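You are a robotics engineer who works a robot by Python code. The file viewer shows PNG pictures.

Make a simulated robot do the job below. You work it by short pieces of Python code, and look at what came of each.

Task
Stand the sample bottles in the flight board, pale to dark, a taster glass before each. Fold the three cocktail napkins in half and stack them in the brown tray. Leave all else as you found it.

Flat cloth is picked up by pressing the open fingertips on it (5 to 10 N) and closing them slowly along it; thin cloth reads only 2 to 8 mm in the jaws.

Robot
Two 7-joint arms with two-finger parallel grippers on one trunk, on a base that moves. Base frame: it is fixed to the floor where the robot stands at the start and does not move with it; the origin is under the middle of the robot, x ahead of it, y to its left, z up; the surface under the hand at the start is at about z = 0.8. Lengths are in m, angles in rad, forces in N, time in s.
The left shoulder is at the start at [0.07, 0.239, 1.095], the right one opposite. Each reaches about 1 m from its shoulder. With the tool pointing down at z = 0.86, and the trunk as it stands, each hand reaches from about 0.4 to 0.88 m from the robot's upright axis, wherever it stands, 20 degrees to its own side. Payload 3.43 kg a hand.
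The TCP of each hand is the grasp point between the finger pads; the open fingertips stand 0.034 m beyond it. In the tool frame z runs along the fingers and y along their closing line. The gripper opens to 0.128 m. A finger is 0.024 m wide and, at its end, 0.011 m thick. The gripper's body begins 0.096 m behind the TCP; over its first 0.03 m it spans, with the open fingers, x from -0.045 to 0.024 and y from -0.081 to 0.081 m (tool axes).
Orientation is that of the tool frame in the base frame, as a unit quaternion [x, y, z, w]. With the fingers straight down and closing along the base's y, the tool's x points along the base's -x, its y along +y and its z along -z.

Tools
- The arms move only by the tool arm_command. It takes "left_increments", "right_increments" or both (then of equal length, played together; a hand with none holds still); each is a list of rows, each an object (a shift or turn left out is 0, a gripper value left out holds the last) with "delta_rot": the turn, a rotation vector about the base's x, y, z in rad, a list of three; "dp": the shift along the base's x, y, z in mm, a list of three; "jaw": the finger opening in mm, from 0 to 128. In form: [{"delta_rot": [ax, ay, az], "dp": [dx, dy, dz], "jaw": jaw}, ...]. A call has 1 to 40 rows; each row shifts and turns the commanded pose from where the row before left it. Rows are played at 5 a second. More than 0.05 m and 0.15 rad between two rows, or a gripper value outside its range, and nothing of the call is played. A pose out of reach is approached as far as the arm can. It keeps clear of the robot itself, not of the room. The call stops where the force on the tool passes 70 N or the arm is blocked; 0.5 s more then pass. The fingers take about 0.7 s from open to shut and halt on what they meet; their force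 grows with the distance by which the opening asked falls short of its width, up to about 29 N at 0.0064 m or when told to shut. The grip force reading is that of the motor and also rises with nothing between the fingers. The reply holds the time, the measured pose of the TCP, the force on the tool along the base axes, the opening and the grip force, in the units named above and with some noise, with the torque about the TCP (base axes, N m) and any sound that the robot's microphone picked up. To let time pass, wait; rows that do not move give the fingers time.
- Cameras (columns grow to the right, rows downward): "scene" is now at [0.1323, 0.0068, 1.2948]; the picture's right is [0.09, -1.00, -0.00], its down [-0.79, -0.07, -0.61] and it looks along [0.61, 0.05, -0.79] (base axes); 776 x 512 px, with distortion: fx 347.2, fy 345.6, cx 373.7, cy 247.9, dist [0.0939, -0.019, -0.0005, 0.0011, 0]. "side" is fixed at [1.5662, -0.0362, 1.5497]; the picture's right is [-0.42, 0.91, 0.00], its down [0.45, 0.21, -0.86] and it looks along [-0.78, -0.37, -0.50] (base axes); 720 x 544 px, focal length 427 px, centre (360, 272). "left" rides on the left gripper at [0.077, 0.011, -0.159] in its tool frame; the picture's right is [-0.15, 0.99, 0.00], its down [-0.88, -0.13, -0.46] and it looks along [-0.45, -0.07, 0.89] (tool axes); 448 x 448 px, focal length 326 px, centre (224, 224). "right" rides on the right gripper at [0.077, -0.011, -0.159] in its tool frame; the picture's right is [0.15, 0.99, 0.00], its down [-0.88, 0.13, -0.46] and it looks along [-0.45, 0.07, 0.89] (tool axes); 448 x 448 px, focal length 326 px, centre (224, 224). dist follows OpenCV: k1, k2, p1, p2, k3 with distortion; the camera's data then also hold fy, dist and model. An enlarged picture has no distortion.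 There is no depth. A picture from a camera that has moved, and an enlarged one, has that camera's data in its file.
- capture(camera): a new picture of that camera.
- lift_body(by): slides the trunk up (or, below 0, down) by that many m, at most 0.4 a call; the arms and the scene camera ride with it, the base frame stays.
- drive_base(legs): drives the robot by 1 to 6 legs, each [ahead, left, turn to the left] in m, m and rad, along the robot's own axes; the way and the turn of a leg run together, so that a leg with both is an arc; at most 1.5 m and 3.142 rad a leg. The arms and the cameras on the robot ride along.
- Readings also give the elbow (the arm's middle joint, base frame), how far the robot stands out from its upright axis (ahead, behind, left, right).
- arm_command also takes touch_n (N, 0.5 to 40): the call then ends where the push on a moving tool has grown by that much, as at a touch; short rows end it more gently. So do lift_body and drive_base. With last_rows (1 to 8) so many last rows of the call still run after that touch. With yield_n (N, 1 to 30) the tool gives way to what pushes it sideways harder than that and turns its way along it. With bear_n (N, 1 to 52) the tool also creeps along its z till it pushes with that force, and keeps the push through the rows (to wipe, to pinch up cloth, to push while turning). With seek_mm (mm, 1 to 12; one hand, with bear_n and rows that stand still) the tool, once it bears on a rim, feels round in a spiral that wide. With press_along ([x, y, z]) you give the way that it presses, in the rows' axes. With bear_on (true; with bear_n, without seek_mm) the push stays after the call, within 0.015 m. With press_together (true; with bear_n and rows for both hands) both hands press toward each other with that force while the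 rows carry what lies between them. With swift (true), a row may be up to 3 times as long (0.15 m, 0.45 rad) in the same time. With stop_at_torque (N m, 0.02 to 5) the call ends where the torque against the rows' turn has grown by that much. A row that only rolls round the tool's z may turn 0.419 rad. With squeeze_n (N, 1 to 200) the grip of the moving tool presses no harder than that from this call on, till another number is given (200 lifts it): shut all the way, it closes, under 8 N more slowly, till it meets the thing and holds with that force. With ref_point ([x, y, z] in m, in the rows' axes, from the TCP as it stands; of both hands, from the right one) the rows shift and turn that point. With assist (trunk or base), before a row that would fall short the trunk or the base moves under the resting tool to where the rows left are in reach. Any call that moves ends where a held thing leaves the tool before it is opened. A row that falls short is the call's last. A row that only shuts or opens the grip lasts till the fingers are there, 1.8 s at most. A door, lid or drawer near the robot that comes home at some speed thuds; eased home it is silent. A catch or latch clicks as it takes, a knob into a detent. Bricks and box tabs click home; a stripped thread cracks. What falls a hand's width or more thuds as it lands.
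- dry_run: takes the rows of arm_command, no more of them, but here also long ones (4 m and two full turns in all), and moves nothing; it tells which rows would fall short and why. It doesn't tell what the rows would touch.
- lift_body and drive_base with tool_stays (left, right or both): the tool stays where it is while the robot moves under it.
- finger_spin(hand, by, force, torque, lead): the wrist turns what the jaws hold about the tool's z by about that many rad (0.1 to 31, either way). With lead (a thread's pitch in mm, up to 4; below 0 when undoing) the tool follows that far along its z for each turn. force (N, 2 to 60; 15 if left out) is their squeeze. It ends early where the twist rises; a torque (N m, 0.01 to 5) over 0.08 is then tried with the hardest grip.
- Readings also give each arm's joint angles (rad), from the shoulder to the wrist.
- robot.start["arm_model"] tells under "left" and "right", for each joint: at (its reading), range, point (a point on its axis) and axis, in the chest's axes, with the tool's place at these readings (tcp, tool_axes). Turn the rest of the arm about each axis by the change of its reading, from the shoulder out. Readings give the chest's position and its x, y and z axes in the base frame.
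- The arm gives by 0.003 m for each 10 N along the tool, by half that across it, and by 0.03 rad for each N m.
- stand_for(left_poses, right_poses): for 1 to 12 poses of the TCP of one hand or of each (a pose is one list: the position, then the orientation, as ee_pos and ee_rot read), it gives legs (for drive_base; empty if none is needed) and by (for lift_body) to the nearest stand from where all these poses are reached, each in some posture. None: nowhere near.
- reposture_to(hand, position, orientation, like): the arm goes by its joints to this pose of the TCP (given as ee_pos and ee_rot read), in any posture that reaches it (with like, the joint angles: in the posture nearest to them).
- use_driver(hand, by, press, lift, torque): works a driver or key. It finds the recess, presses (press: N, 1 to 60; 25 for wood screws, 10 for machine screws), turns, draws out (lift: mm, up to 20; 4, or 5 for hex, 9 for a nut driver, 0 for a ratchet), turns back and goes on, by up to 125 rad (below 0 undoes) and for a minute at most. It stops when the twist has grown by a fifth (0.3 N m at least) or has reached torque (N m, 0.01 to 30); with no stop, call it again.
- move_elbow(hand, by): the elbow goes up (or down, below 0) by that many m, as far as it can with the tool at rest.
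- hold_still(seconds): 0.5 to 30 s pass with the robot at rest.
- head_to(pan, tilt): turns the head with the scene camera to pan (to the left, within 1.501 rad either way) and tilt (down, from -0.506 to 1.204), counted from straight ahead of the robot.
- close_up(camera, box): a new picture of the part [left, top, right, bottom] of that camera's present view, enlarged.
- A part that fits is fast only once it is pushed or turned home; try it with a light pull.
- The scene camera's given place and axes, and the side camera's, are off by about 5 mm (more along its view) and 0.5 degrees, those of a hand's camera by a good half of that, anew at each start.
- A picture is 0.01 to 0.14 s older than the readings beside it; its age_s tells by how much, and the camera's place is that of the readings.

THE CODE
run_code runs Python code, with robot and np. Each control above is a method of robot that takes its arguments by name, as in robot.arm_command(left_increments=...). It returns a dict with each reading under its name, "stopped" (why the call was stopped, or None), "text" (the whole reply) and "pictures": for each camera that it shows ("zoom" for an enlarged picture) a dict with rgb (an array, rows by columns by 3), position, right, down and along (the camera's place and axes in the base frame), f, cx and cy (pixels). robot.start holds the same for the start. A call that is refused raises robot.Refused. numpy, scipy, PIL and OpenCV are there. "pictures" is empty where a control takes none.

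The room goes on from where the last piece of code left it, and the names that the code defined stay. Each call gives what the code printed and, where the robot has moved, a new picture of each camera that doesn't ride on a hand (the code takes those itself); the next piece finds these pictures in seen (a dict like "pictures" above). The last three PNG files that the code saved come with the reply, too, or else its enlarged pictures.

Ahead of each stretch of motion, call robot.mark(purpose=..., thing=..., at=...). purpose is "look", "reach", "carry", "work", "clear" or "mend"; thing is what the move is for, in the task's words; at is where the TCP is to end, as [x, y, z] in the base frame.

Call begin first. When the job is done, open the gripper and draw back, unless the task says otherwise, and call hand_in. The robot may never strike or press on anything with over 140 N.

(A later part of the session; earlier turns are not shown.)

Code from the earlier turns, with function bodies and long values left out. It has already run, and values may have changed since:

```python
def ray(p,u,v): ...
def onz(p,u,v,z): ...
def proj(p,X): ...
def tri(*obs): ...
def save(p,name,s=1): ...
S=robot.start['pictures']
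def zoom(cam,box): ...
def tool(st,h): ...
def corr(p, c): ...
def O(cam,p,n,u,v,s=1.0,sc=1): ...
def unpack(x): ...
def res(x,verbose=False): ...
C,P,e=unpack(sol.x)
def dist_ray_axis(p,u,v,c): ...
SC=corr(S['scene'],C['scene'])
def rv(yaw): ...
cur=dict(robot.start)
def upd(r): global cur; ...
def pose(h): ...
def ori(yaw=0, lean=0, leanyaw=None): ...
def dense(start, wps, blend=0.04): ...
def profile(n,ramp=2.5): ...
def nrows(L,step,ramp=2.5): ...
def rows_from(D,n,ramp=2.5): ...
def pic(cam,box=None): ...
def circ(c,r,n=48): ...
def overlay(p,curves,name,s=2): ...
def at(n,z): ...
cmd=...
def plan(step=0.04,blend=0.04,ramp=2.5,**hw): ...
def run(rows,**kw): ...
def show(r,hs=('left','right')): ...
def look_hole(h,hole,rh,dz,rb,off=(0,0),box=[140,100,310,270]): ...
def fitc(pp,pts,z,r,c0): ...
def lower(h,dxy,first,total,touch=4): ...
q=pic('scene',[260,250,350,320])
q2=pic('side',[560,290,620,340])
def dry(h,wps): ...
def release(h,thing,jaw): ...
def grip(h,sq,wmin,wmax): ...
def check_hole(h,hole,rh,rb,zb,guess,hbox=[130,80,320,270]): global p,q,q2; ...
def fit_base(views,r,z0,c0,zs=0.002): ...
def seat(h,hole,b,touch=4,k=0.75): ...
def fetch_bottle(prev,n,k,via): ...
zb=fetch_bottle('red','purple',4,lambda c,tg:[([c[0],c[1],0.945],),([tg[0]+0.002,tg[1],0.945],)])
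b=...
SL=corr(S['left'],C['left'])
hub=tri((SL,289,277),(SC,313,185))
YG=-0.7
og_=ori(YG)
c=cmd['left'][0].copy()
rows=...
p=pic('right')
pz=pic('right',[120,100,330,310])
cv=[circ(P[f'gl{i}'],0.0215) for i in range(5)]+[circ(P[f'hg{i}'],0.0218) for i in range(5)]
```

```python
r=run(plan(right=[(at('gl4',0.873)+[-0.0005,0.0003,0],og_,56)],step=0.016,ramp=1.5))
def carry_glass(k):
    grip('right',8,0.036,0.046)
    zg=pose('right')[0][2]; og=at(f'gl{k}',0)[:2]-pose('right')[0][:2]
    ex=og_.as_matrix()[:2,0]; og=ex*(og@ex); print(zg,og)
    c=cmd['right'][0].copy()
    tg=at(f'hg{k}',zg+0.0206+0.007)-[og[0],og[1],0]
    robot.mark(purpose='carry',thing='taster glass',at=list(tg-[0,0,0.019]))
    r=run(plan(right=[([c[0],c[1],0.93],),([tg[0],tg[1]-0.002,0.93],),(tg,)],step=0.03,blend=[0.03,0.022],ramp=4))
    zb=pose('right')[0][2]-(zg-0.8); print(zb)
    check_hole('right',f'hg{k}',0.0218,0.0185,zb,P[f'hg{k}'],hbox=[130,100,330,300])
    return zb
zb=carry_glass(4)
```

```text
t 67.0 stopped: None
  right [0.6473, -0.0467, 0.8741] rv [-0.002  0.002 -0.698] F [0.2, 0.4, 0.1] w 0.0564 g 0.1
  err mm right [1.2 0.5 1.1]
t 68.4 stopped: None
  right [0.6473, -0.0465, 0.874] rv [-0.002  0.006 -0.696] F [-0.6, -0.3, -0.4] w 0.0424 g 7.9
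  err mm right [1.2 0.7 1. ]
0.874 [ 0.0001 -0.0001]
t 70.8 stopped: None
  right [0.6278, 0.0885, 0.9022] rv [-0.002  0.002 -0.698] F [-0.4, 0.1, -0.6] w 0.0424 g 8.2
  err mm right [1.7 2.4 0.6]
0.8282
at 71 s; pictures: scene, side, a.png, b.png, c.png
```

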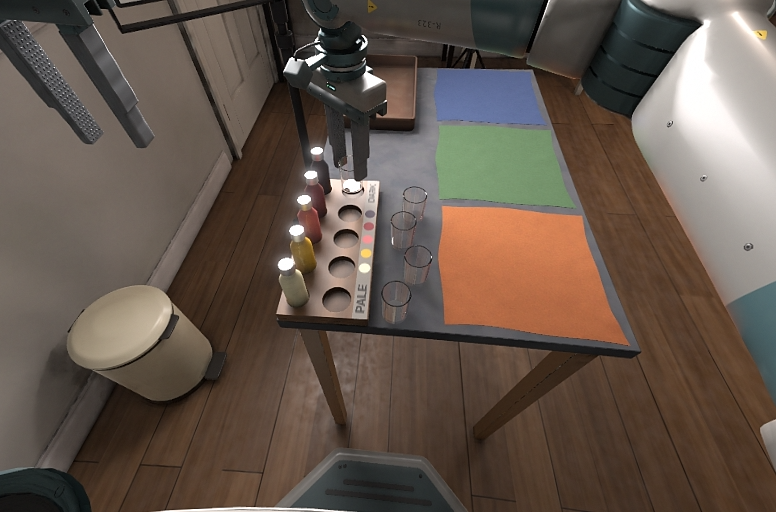

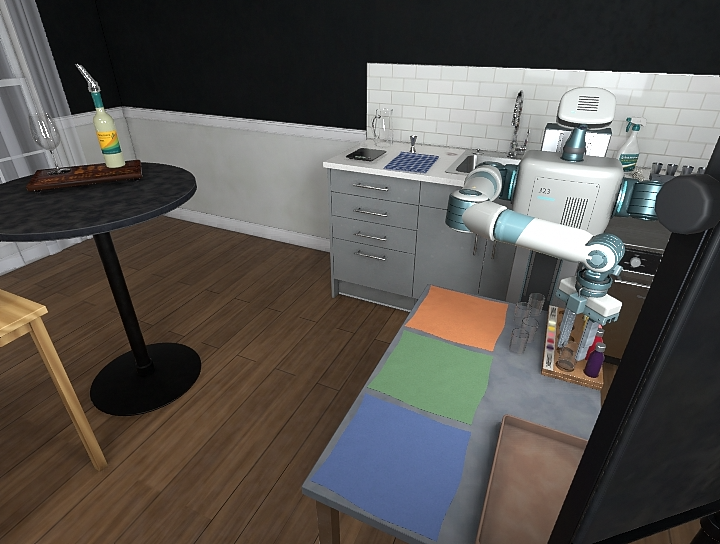

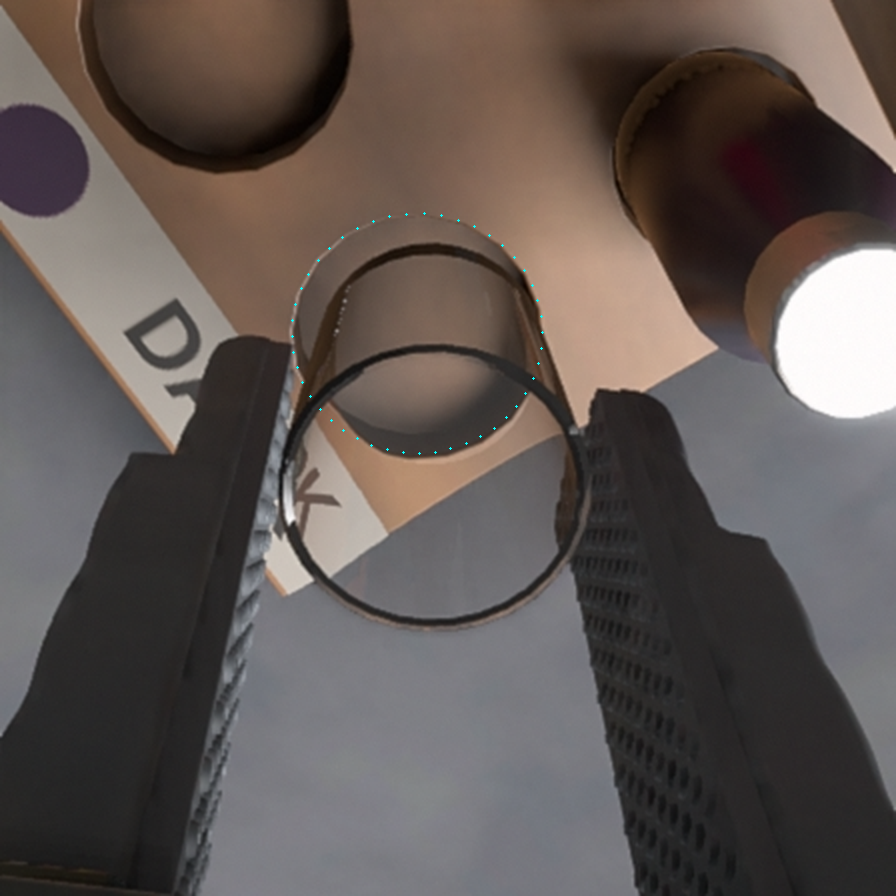

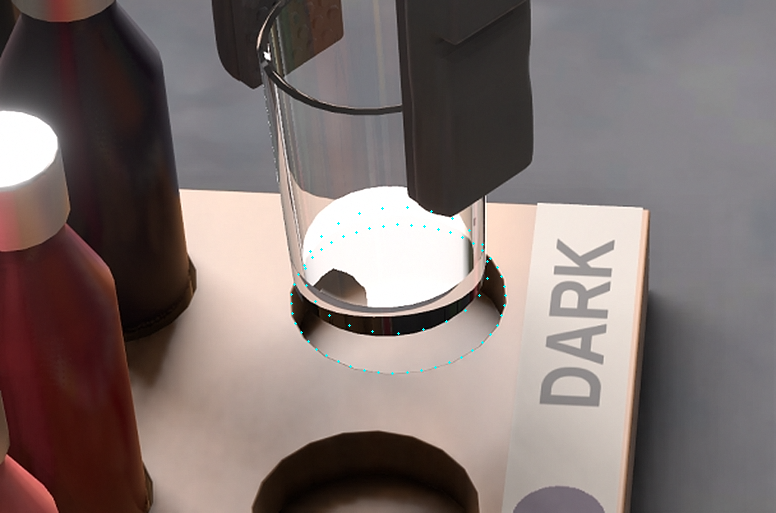

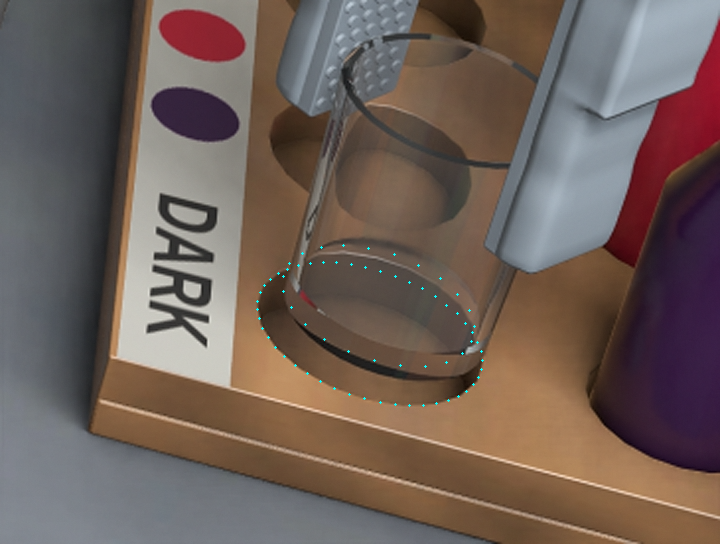

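```python
views=[(q,[(297,285),(330,324),(385,335),(440,323),(483,283)]),(q2,[(287,302),(308,338),(360,368),(420,379),(465,373)]),(p,[(435/2,243/2),(360/2,266/2),(510/2,268/2)])]
for rr in (0.0185,0.019,0.0195,0.02): b=fit_base(views,rr,zb,P['hg4'])
b=fit_base(views,0.0192,zb,P['hg4'])
r=seat('right','hg4',b,touch=3,k=0.4)
check_hole('right','hg4',0.0218,0.0192,0.8206,P['hg4'],hbox=[130,100,330,300])
```

```text
base [0.6275 0.0878 0.8259] res [ 0.9  0.6 -1.2 -0.8  3.   1.2  1.7 -0.4 -1.9  1.8 -0.3  0.4  3.2 -1.1]
base [0.6276 0.0877 0.8265] res [-0.2  1.  -0.4 -0.5  1.6 -0.1  1.4 -0.2 -1.8  1.1 -0.9 -0.4  2.2 -0.9]
base [0.6278 0.0877 0.8271] res [-1.2  1.4  0.5 -0.1  0.3 -1.4  1.2  0.1 -1.7  0.4 -1.4 -1.2  1.2 -0.6]
base [0.628  0.0876 0.8277] res [-2.1  1.9  1.4  0.3 -0.9 -2.5  0.9  0.3 -1.6 -0.1 -2.  -1.9  0.3 -0.3]
base [0.6277 0.0877 0.8267] res [-0.6  1.2 -0.  -0.4  1.1 -0.6  1.3 -0.1 -1.8  0.8 -1.1 -0.7  1.8 -0.7]
d [-0.8333 -0.7007]
t 72.8 stopped: None
  right [0.6258, 0.0844, 0.8834] rv [ 0.     0.    -0.696] F [0.7, 0.4, 2.1] w 0.0424 g 8.0
  err mm right [ 0.5 -1.   1.3]
at 73 s; pictures: scene, side, a.png, b.png, c.png
```

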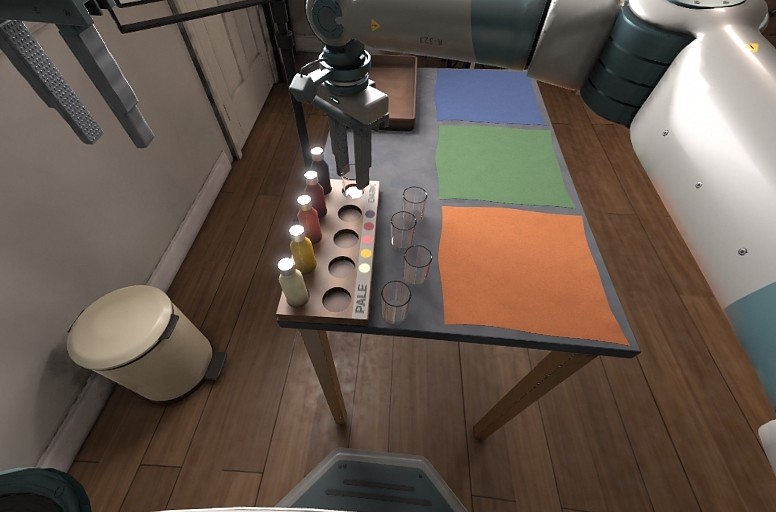

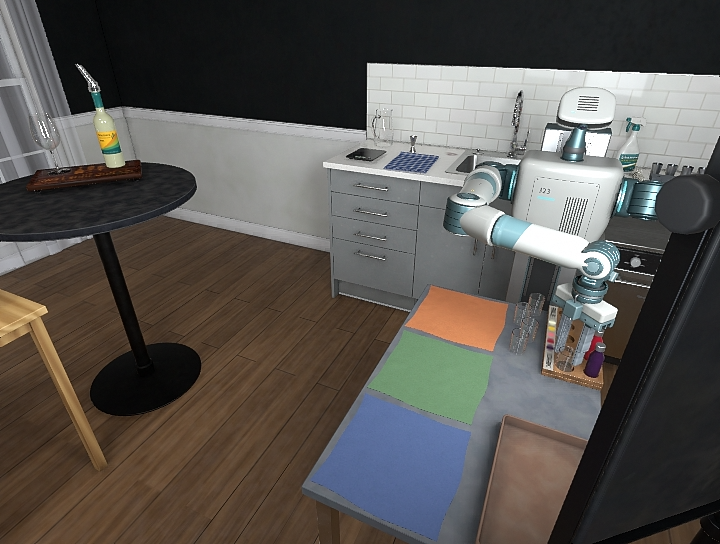

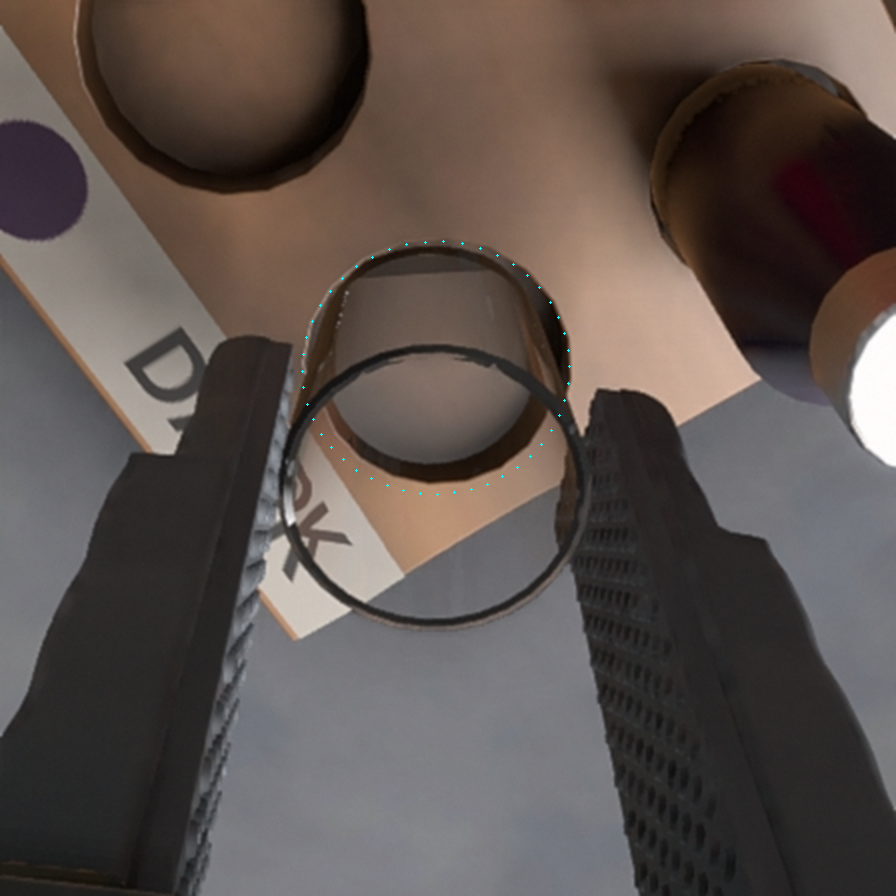

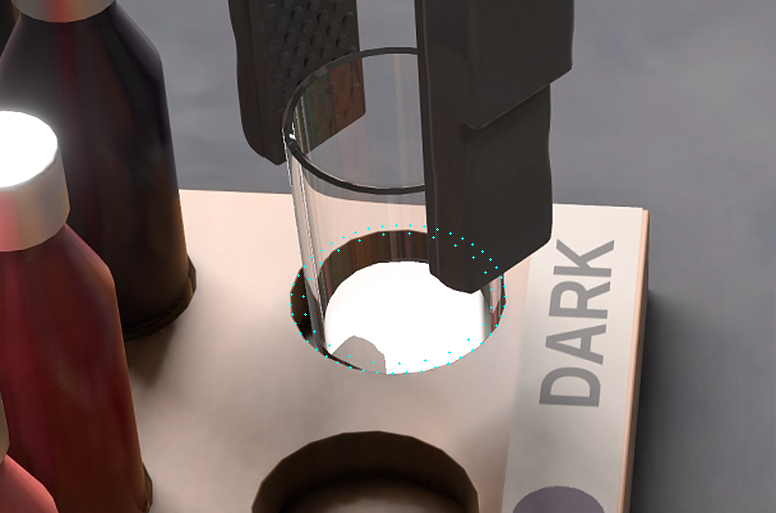

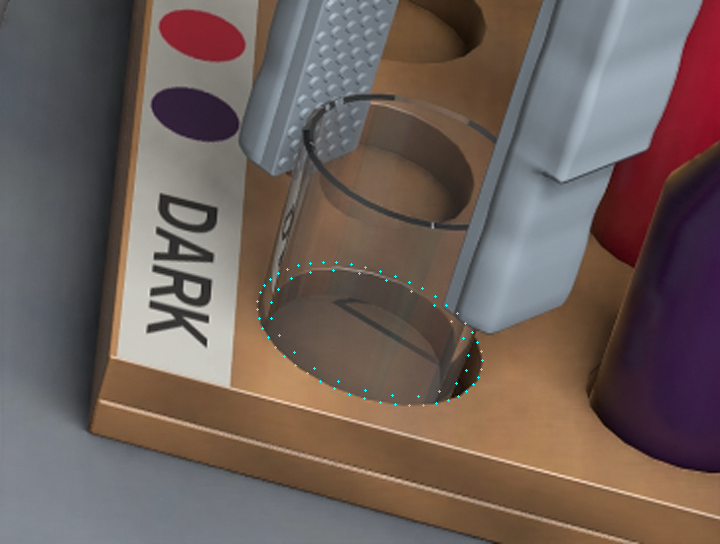

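```python
def fetch_glass(k):
    release('right','taster glass',54)
    c=cmd['right'][0].copy()
    g=at(f'gl{k}',0.873)+[-0.0005,0,0]
    robot.mark(purpose='reach',thing='taster glass',at=list(g))
    r=run(plan(right=[([c[0],c[1],0.938],),([g[0],g[1],0.93],og_,58),(g,og_,58)],step=0.032,blend=[0.028,0.028],ramp=4))
    assert not r['stopped'] and np.abs(pose('right')[0]-g).max()<0.0045
    pp=pic('right',[120,100,330,310]); overlay(pp,[circ(P[f'gl{k}'],0.0215)],'g.png')
    return carry_glass(k)
zb=fetch_glass(3)
```

```text
t 73.4 stopped: None
  right [0.6258, 0.0859, 0.8835] rv [-0.002  0.002 -0.696] F [-1.5, 0.2, 0.0] w 0.0544 g 0.0
  err mm right [0.5 0.5 1.4]
t 76.4 stopped: None
  right [0.5844, -0.0292, 0.8752] rv [-0.004  0.006 -0.696] F [-0.3, -0.9, -0.2] w 0.0592 g 0.0
  err mm right [-0.5  1.3  2.2]
t 78.0 stopped: None
  right [0.5847, -0.0296, 0.875] rv [-0.004  0.004 -0.694] F [0.2, 0.4, 0.7] w 0.0426 g 7.7
  err mm right [-0.2  0.9  2. ]
0.875 [ 0.0009 -0.0008]
t 80.3 stopped: None
  right [0.5654, 0.0869, 0.9032] rv [-0.002  0.    -0.698] F [-0.5, 0.1, -0.2] w 0.0426 g 8.3
  err mm right [0.1 1.  0.6]
0.8282
at 80 s; pictures: scene, side, a.png, b.png, c.png
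```

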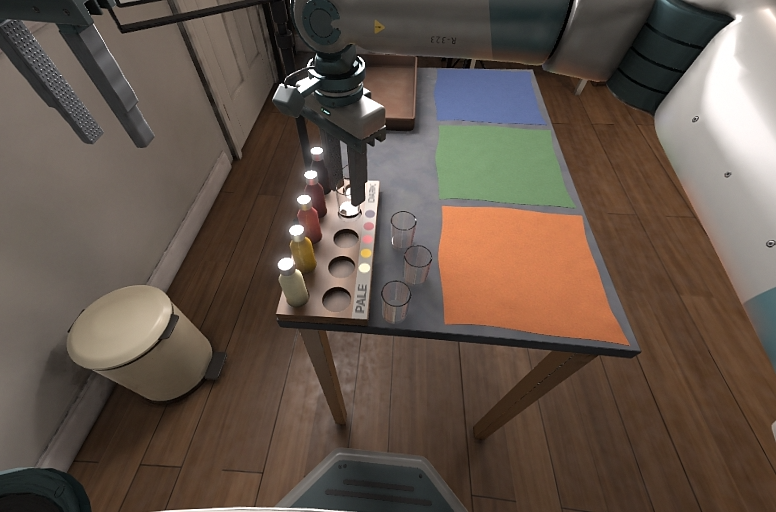

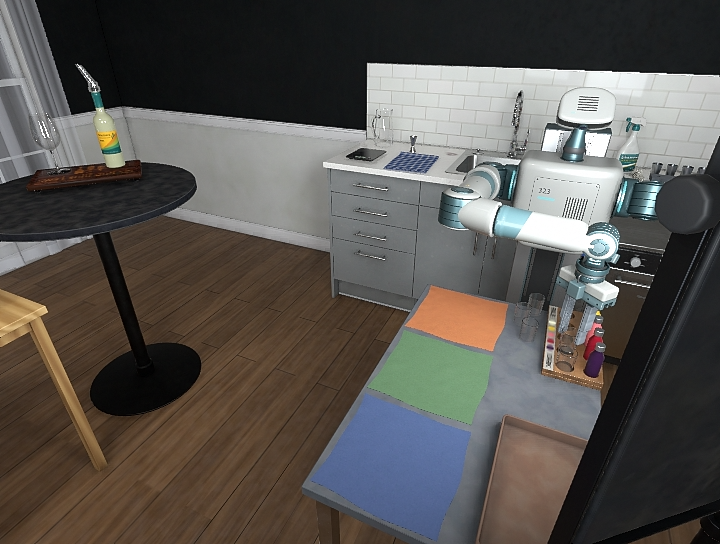

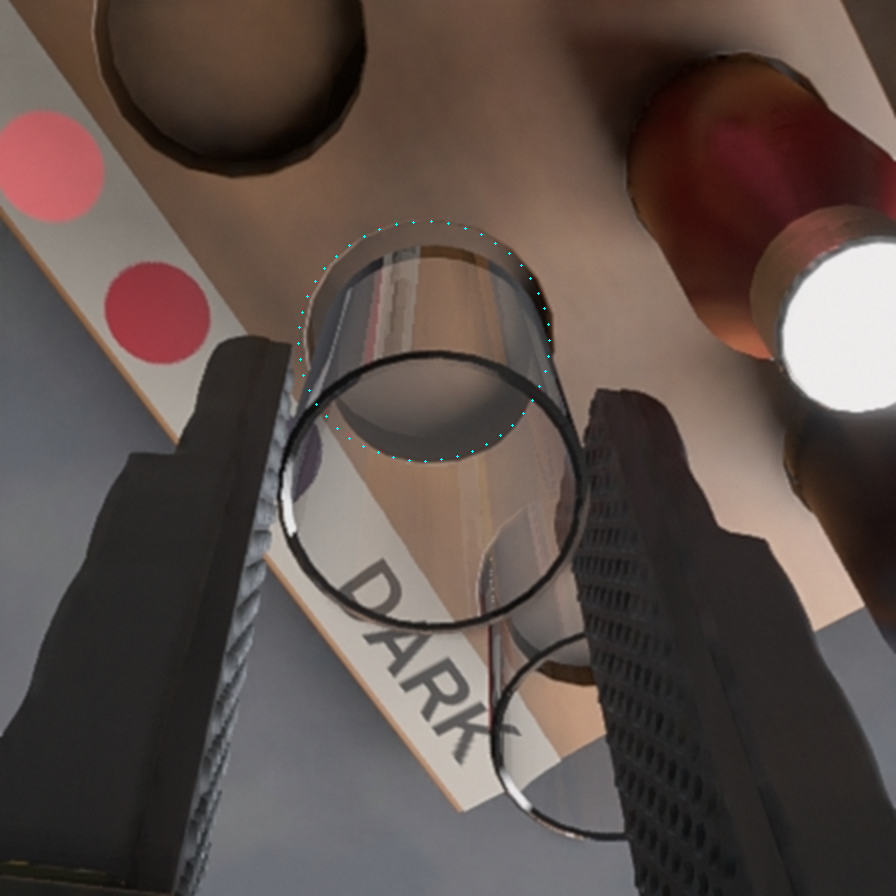

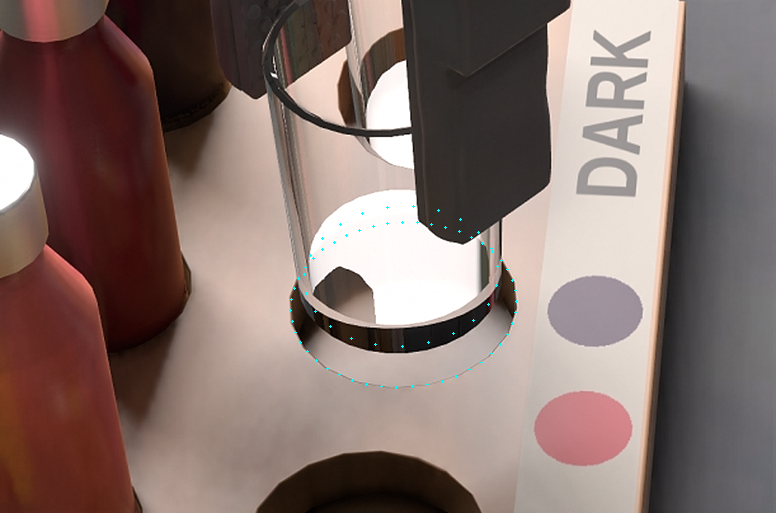

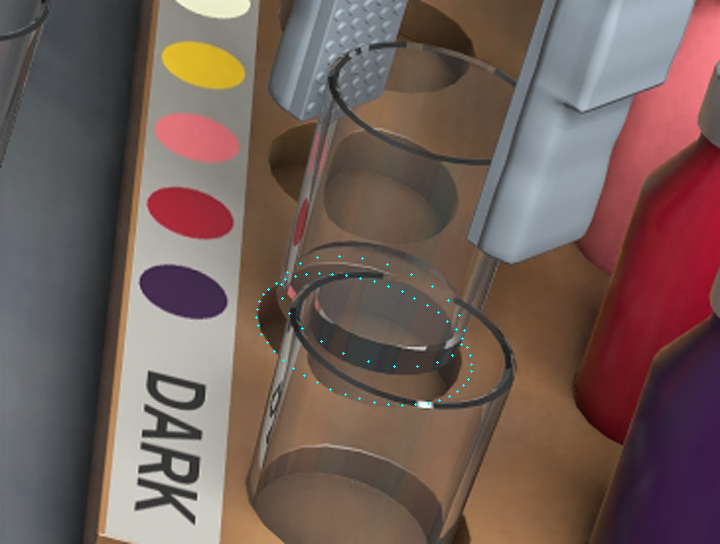

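```python
def set_glass(zb,d=(0,0)):
    z0=pose('right')[0][2]
    r=lower('right',d,3,(zb-0.8086)*1000+0.5,3)
    drop=z0-pose('right')[0][2]; print('went down',drop,'of',zb-0.8086)
    assert drop>zb-0.8086-0.003, 'not seated'
set_glass(zb,(0.3,0.3))
zb=fetch_glass(2)
```

```text
t 82.1 stopped: None
  right [0.5666, 0.0885, 0.8836] rv [-0.002  0.    -0.698] F [0.4, -1.0, -0.8] w 0.0426 g 8.1
  err mm right [1.  2.3 1.1]
went down 0.01959999999999995 of 0.019600000000000062
t 82.6 stopped: None
  right [0.5654, 0.0884, 0.8835] rv [-0.004  0.002 -0.698] F [0.5, 0.0, -0.4] w 0.0545 g 0.2
  err mm right [-0.2  2.2  1. ]
t 85.4 stopped: None
  right [0.5204, -0.0132, 0.8759] rv [-0.002  0.006 -0.696] F [-0.1, 0.2, 0.4] w 0.0589 g 0.1
  err mm right [-1.5 -0.8  2.9]
t 87.0 stopped: None
  right [0.5204, -0.013, 0.8762] rv [-0.006  0.    -0.696] F [0.0, -0.4, 0.3] w 0.0414 g 8.3
  err mm right [-1.5 -0.6  3.2]
0.8762 [ 0.0009 -0.0008]
t 89.3 stopped: None
  right [0.5039, 0.0824, 0.9048] rv [-0.006  0.    -0.696] F [0.2, 0.2, -0.1] w 0.0414 g 8.3
  err mm right [-1.3 -2.5  1. ]
0.8286000000000001
at 89 s; pictures: scene, side, a.png, b.png, c.png
```

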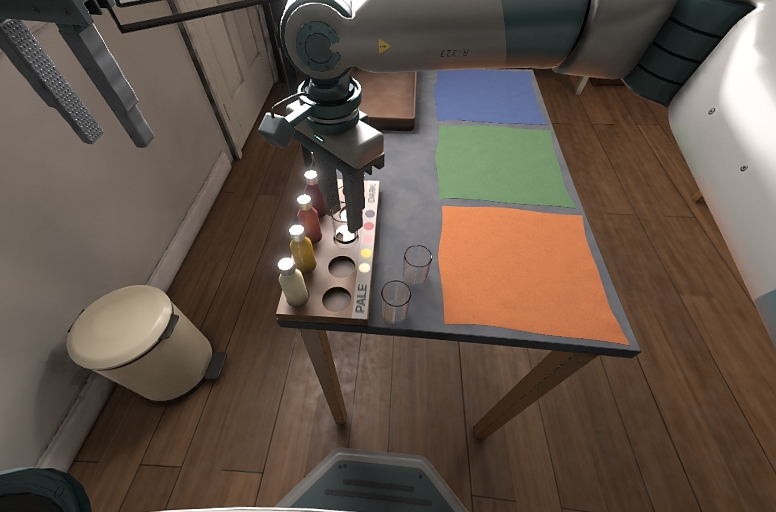

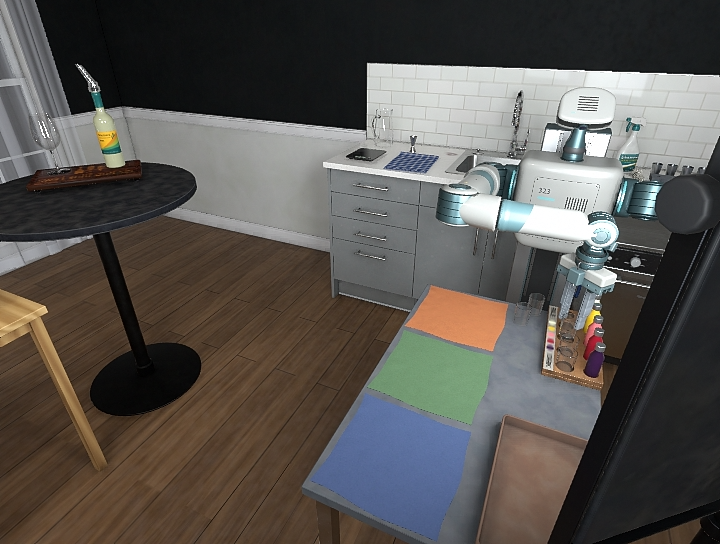

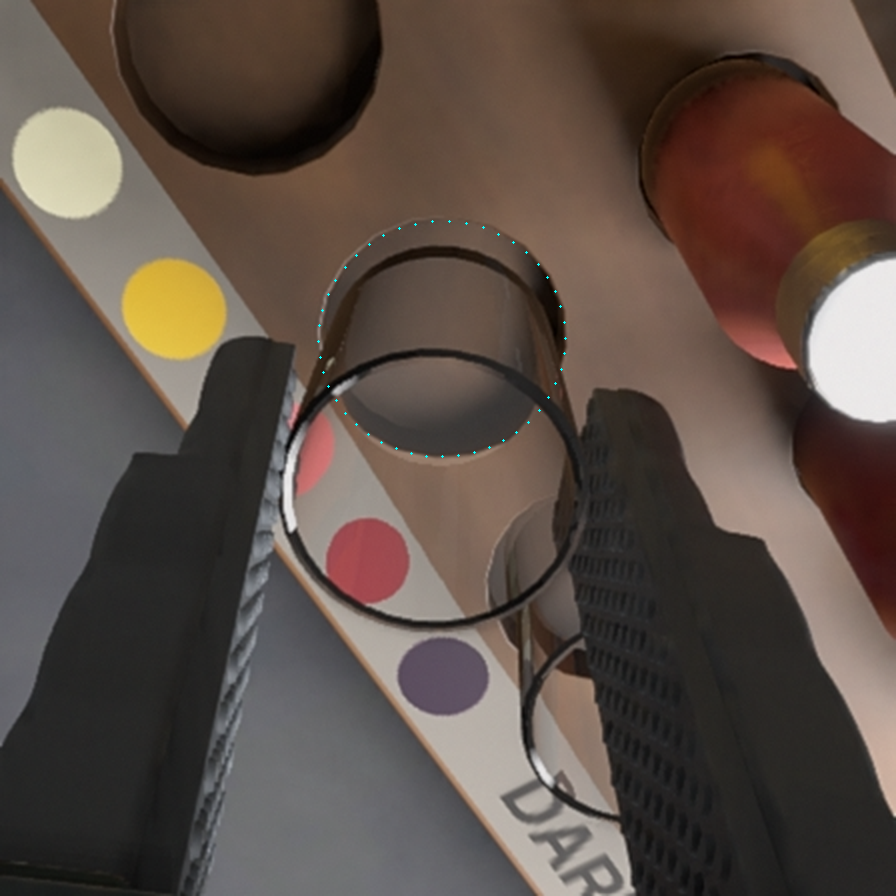

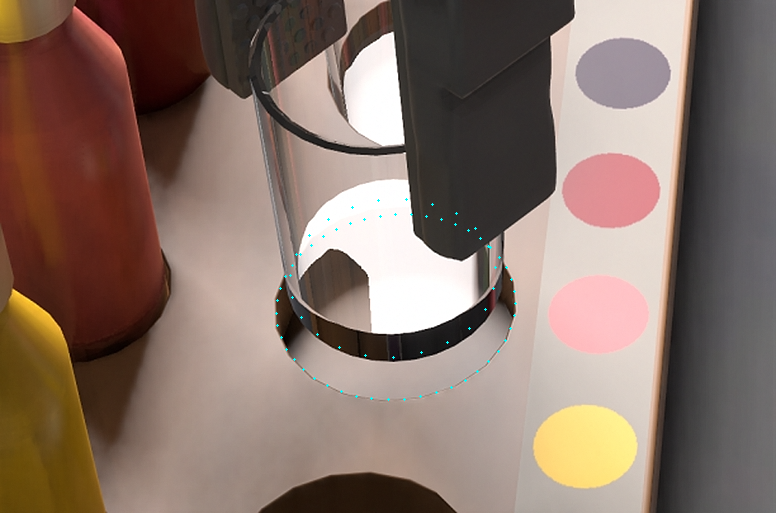

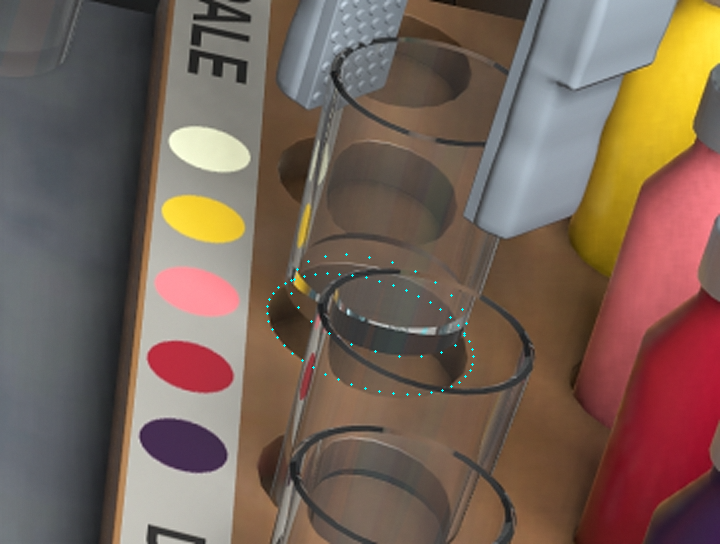

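```python
def set_glass(zb,d=(0,0)):
    z0=pose('right')[0][2]
    r=lower('right',d,3,(zb-0.8086)*1000+1.5,3)
    drop=z0-pose('right')[0][2]; print('went down',drop,'of',zb-0.8086)
    assert drop>zb-0.8086-0.003, 'not seated'
set_glass(zb,(-0.6,-1.3))
zb=fetch_glass(1)
```

```text
t 91.1 stopped: None
  right [0.505, 0.0853, 0.8868] rv [-0.006  0.    -0.696] F [-0.3, -0.6, 2.7] w 0.0414 g 8.1
  err mm right [0.4 1.7 4.5]
went down 0.018000000000000016 of 0.02000000000000013
t 91.9 stopped: None
  right [0.5041, 0.0862, 0.8838] rv [-0.006  0.002 -0.696] F [-0.9, 0.1, 0.4] w 0.0536 g 0.1
  err mm right [-0.5  2.6  1.5]
t 94.5 stopped: None
  right [0.4512, -0.0373, 0.8742] rv [-0.004  0.    -0.696] F [-0.4, 0.4, 0.0] w 0.0574 g 0.1
  err mm right [ 0.8 -0.4  1.2]
t 96.0 stopped: None
  right [0.4527, -0.0364, 0.8731] rv [-0.004  0.004 -0.698] F [0.4, -0.2, 0.4] w 0.0424 g 7.6
  err mm right [2.3 0.5 0.1]
0.8731 [-0.0008  0.0006]
t 98.5 stopped: None
  right [0.4479, 0.0823, 0.9005] rv [-0.002  0.    -0.696] F [-0.8, -0.2, -0.3] w 0.0424 g 7.1
  err mm right [ 1.3 -0.5 -0.2]
0.8274
at 99 s; pictures: scene, side, a.png, b.png, c.png
```

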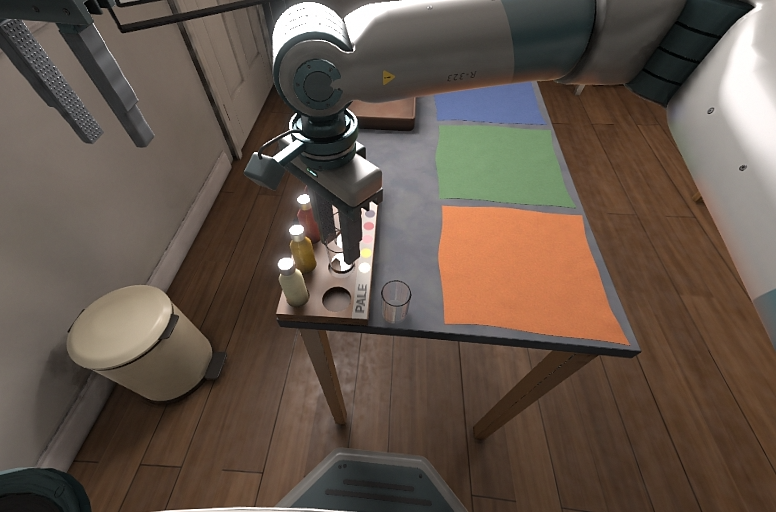

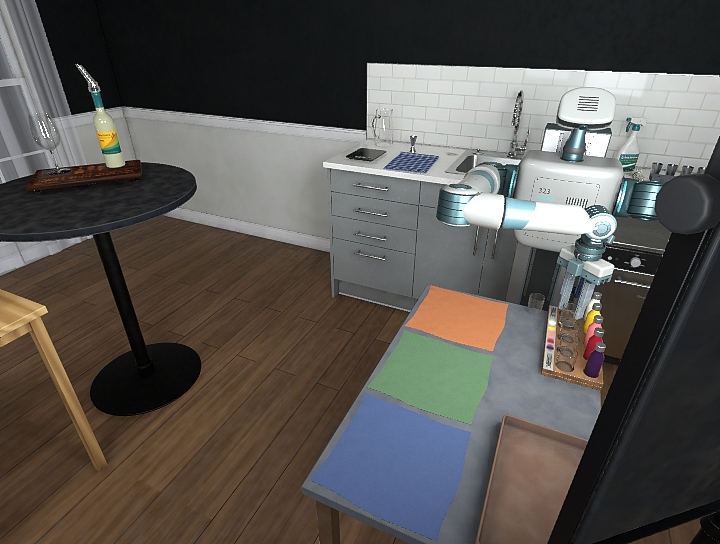

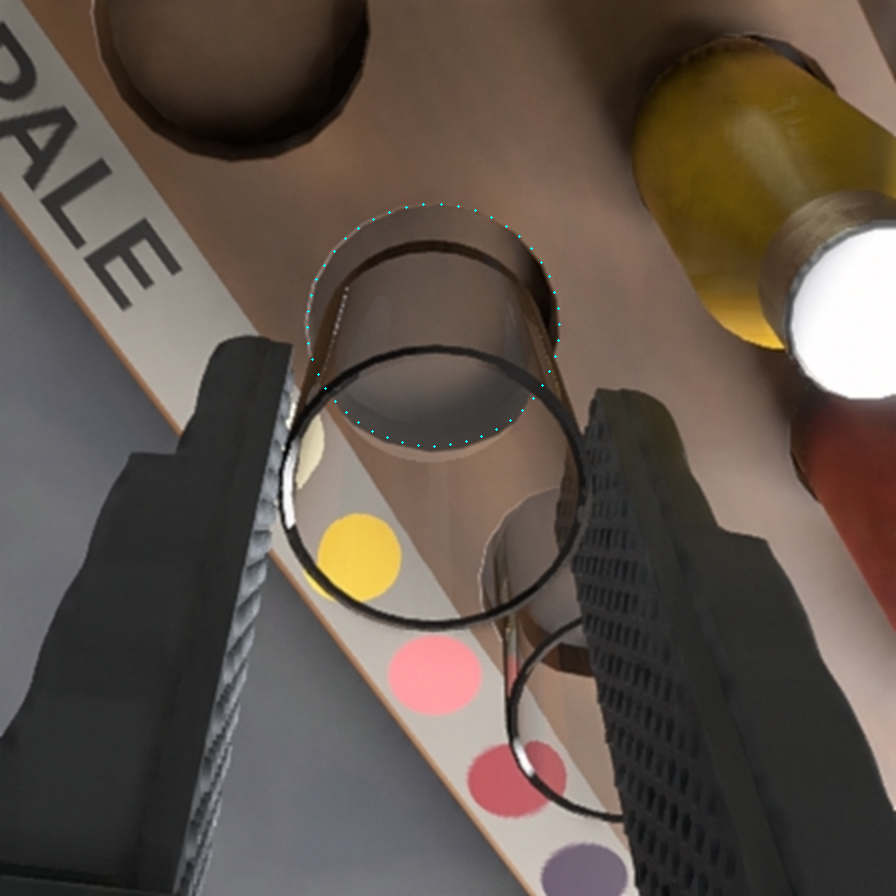

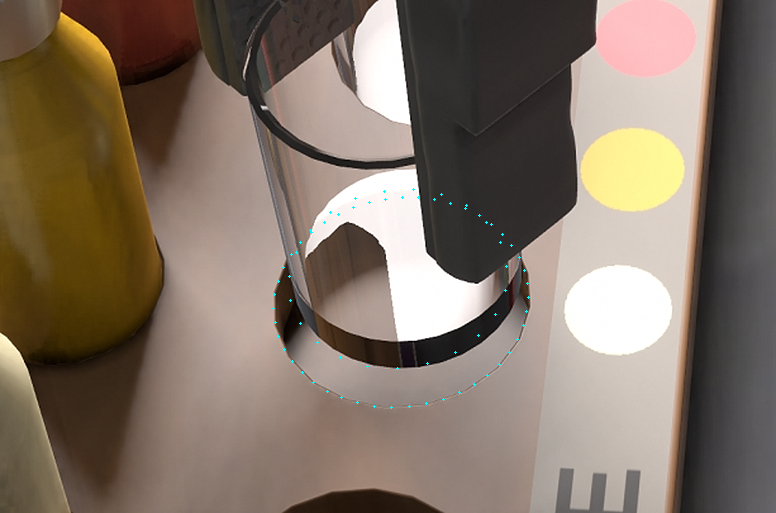

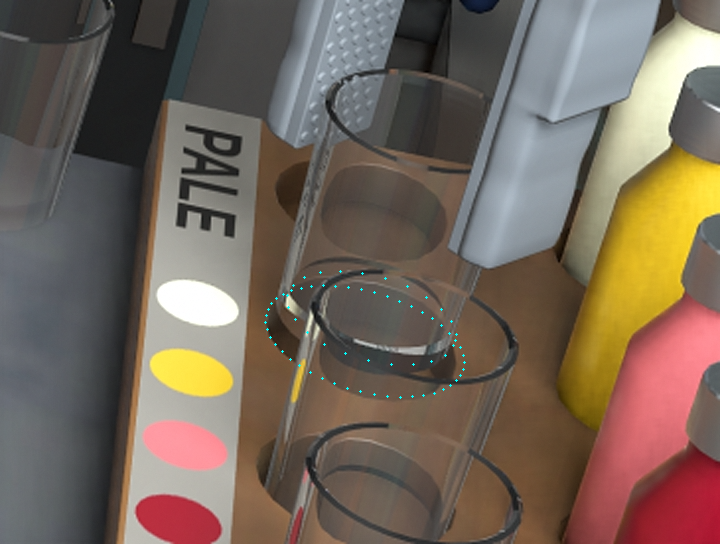

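```python
set_glass(zb,(-0.6,0.5))
print(dry('right',[(cmd['right'][0]+[0,0,0.055],),(at('gl0',0.93),),(at('gl0',0.873),),(at('gl0',0.93),),(at('hg0',0.93),),(at('hg0',0.88),)]))
zb=fetch_glass(0)
```

```text
(resync right [ 0.0003 -0.0004 -0.0026] )
t 100.8 stopped: stopped in row 7 (right hand): the force on the tool changed by as much as was asked; the commanded pose now lies on the row's line, as far along as the tool got
  right [0.4457, 0.0837, 0.883] rv [-0.002  0.    -0.696] F [-0.3, 1.0, -0.2] w 0.0424 g 7.3
  > stopped in row 7 (right hand): the force on the tool changed by as much as was asked; the commanded pose now lies on the row's line, as far along as the tool got
  err mm right [0. 0. 0.]
went down 0.01749999999999996 of 0.01880000000000004
every row is in reach
t 101.3 stopped: None
  right [0.4458, 0.0834, 0.8831] rv [-0.002  0.    -0.696] F [0.3, 0.1, -0.1] w 0.0542 g 0.1
  err mm right [ 0.1 -0.3  0.1]
t 104.2 stopped: None
  right [0.3825, -0.0073, 0.8752] rv [ 0.     0.006 -0.704] F [0.4, 0.0, 0.0] w 0.0594 g 0.0
  err mm right [-1.  -0.9  2.2]
t 105.7 stopped: None
  right [0.3828, -0.0075, 0.8751] rv [-0.004  0.004 -0.707] F [-1.0, 0.3, 0.1] w 0.0424 g 7.7
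  err mm right [-0.7 -1.1  2.1]
0.8751 [ 0.0001 -0.0001]
t 107.7 stopped: None
  right [0.385, 0.0835, 0.9045] rv [-0.006  0.004 -0.704] F [-0.1, -0.3, -1.0] w 0.0424 g 7.8
  err mm right [-0.8  0.8  1.8]
0.8294
at 108 s; pictures: scene, side, a.png, b.png, c.png
```

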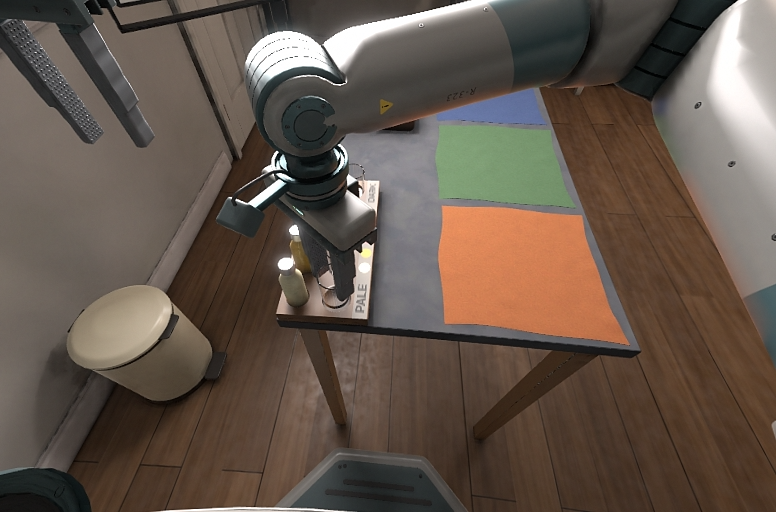

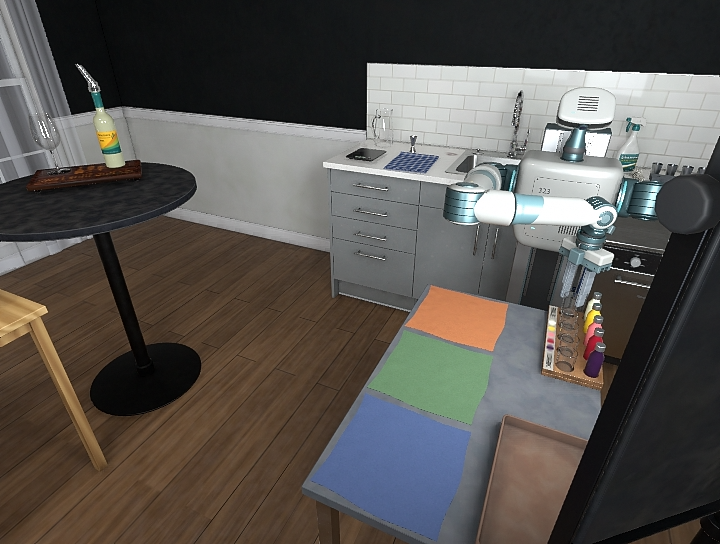

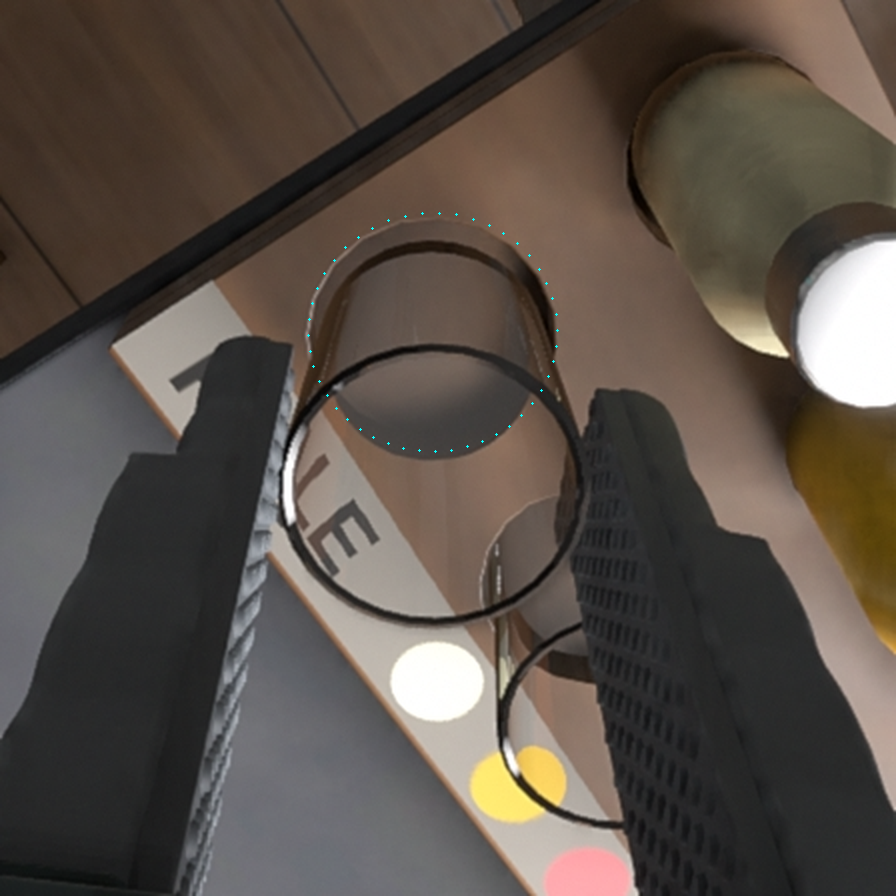

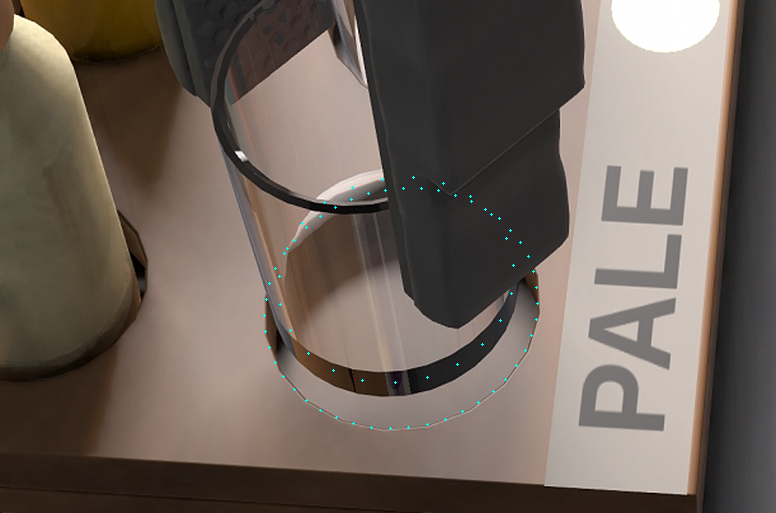

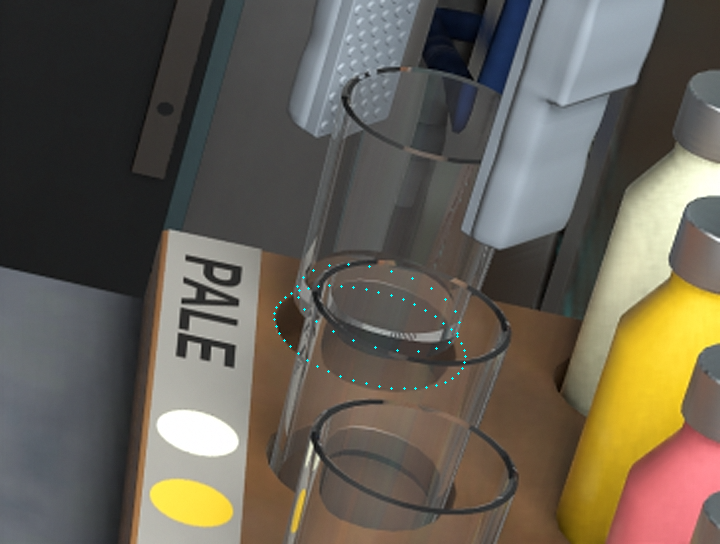

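```python
set_glass(zb,(0.5,-0.6))
zn=pic('side',[290,270,610,544]); save(zn,'a.png',1.6)
zt=pic('side',[440,390,640,544]); save(zt,'b.png',1.3)
print(cur['text'])
```

```text
(resync right [ 0.0001  0.0004 -0.0037] )
t 109.9 stopped: stopped in row 7 (right hand): the force on the tool changed by as much as was asked; the commanded pose now lies on the row's line, as far along as the tool got
  right [0.3862, 0.0817, 0.8841] rv [-0.004  0.006 -0.707] F [-0.2, -0.1, 0.1] w 0.0424 g 7.5
  > stopped in row 7 (right hand): the force on the tool changed by as much as was asked; the commanded pose now lies on the row's line, as far along as the tool got
  err mm right [0. 0. 0.]
went down 0.020399999999999974 of 0.02080000000000004
t: 109.9
left_ee_pos: [0.4691, 0.3322, 1.0591]
left_ee_rot: [-0.002, 1.0, 0.001, 0.0]
left_force: [-0.3, -0.3, -0.3]
left_moment: [-0.01, -0.01, -0.02]
left_gripper_width: 0.0481
left_grip_force: 0.0
left_joint angles: [1.95, 1.058, -1.442, 2.07, 1.965, -1.876, 1.089]
left_elbow: [0.2921, 0.5958, 1.1864]
right_ee_pos: [0.3862, 0.0817, 0.8841]
right_ee_rot: [0.346, 0.938, -0.002, -0.003]
right_force: [-0.2, -0.1, 0.1]
right_moment: [0.0, 0.0, 0.02]
right_gripper_width: 0.0424
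right_grip_force: 7.5
right_joint angles: [1.682, 0.072, -1.587, 2.082, -1.475, 1.508, -0.429]
right_elbow: [0.4968, -0.24, 1.1428]
right joints allow a turn about the tool's z of: [3.491, -2.443]
trunk travel left (down, up): [-0.573, 0.367]
robot x, y, heading: [-0.0016, -0.0029, 0.004]
stands out: [0.576, 0.299, 0.674, 0.309]
chest position: [0.0048, 0.0024, 1.0918]
chest axes: [[1.0, 0.0, -0.0037], [0.0, 1.0, -0.0018], [0.0037, 0.0018, 1.0]]
head pan, tilt: [0.089, 0.911]
stopped in row 7 (right hand): the force on the tool changed by as much as was asked; the commanded pose now lies on the row's line, as far along as the tool got
at 110 s; pictures: scene, side, a.png, b.png
```

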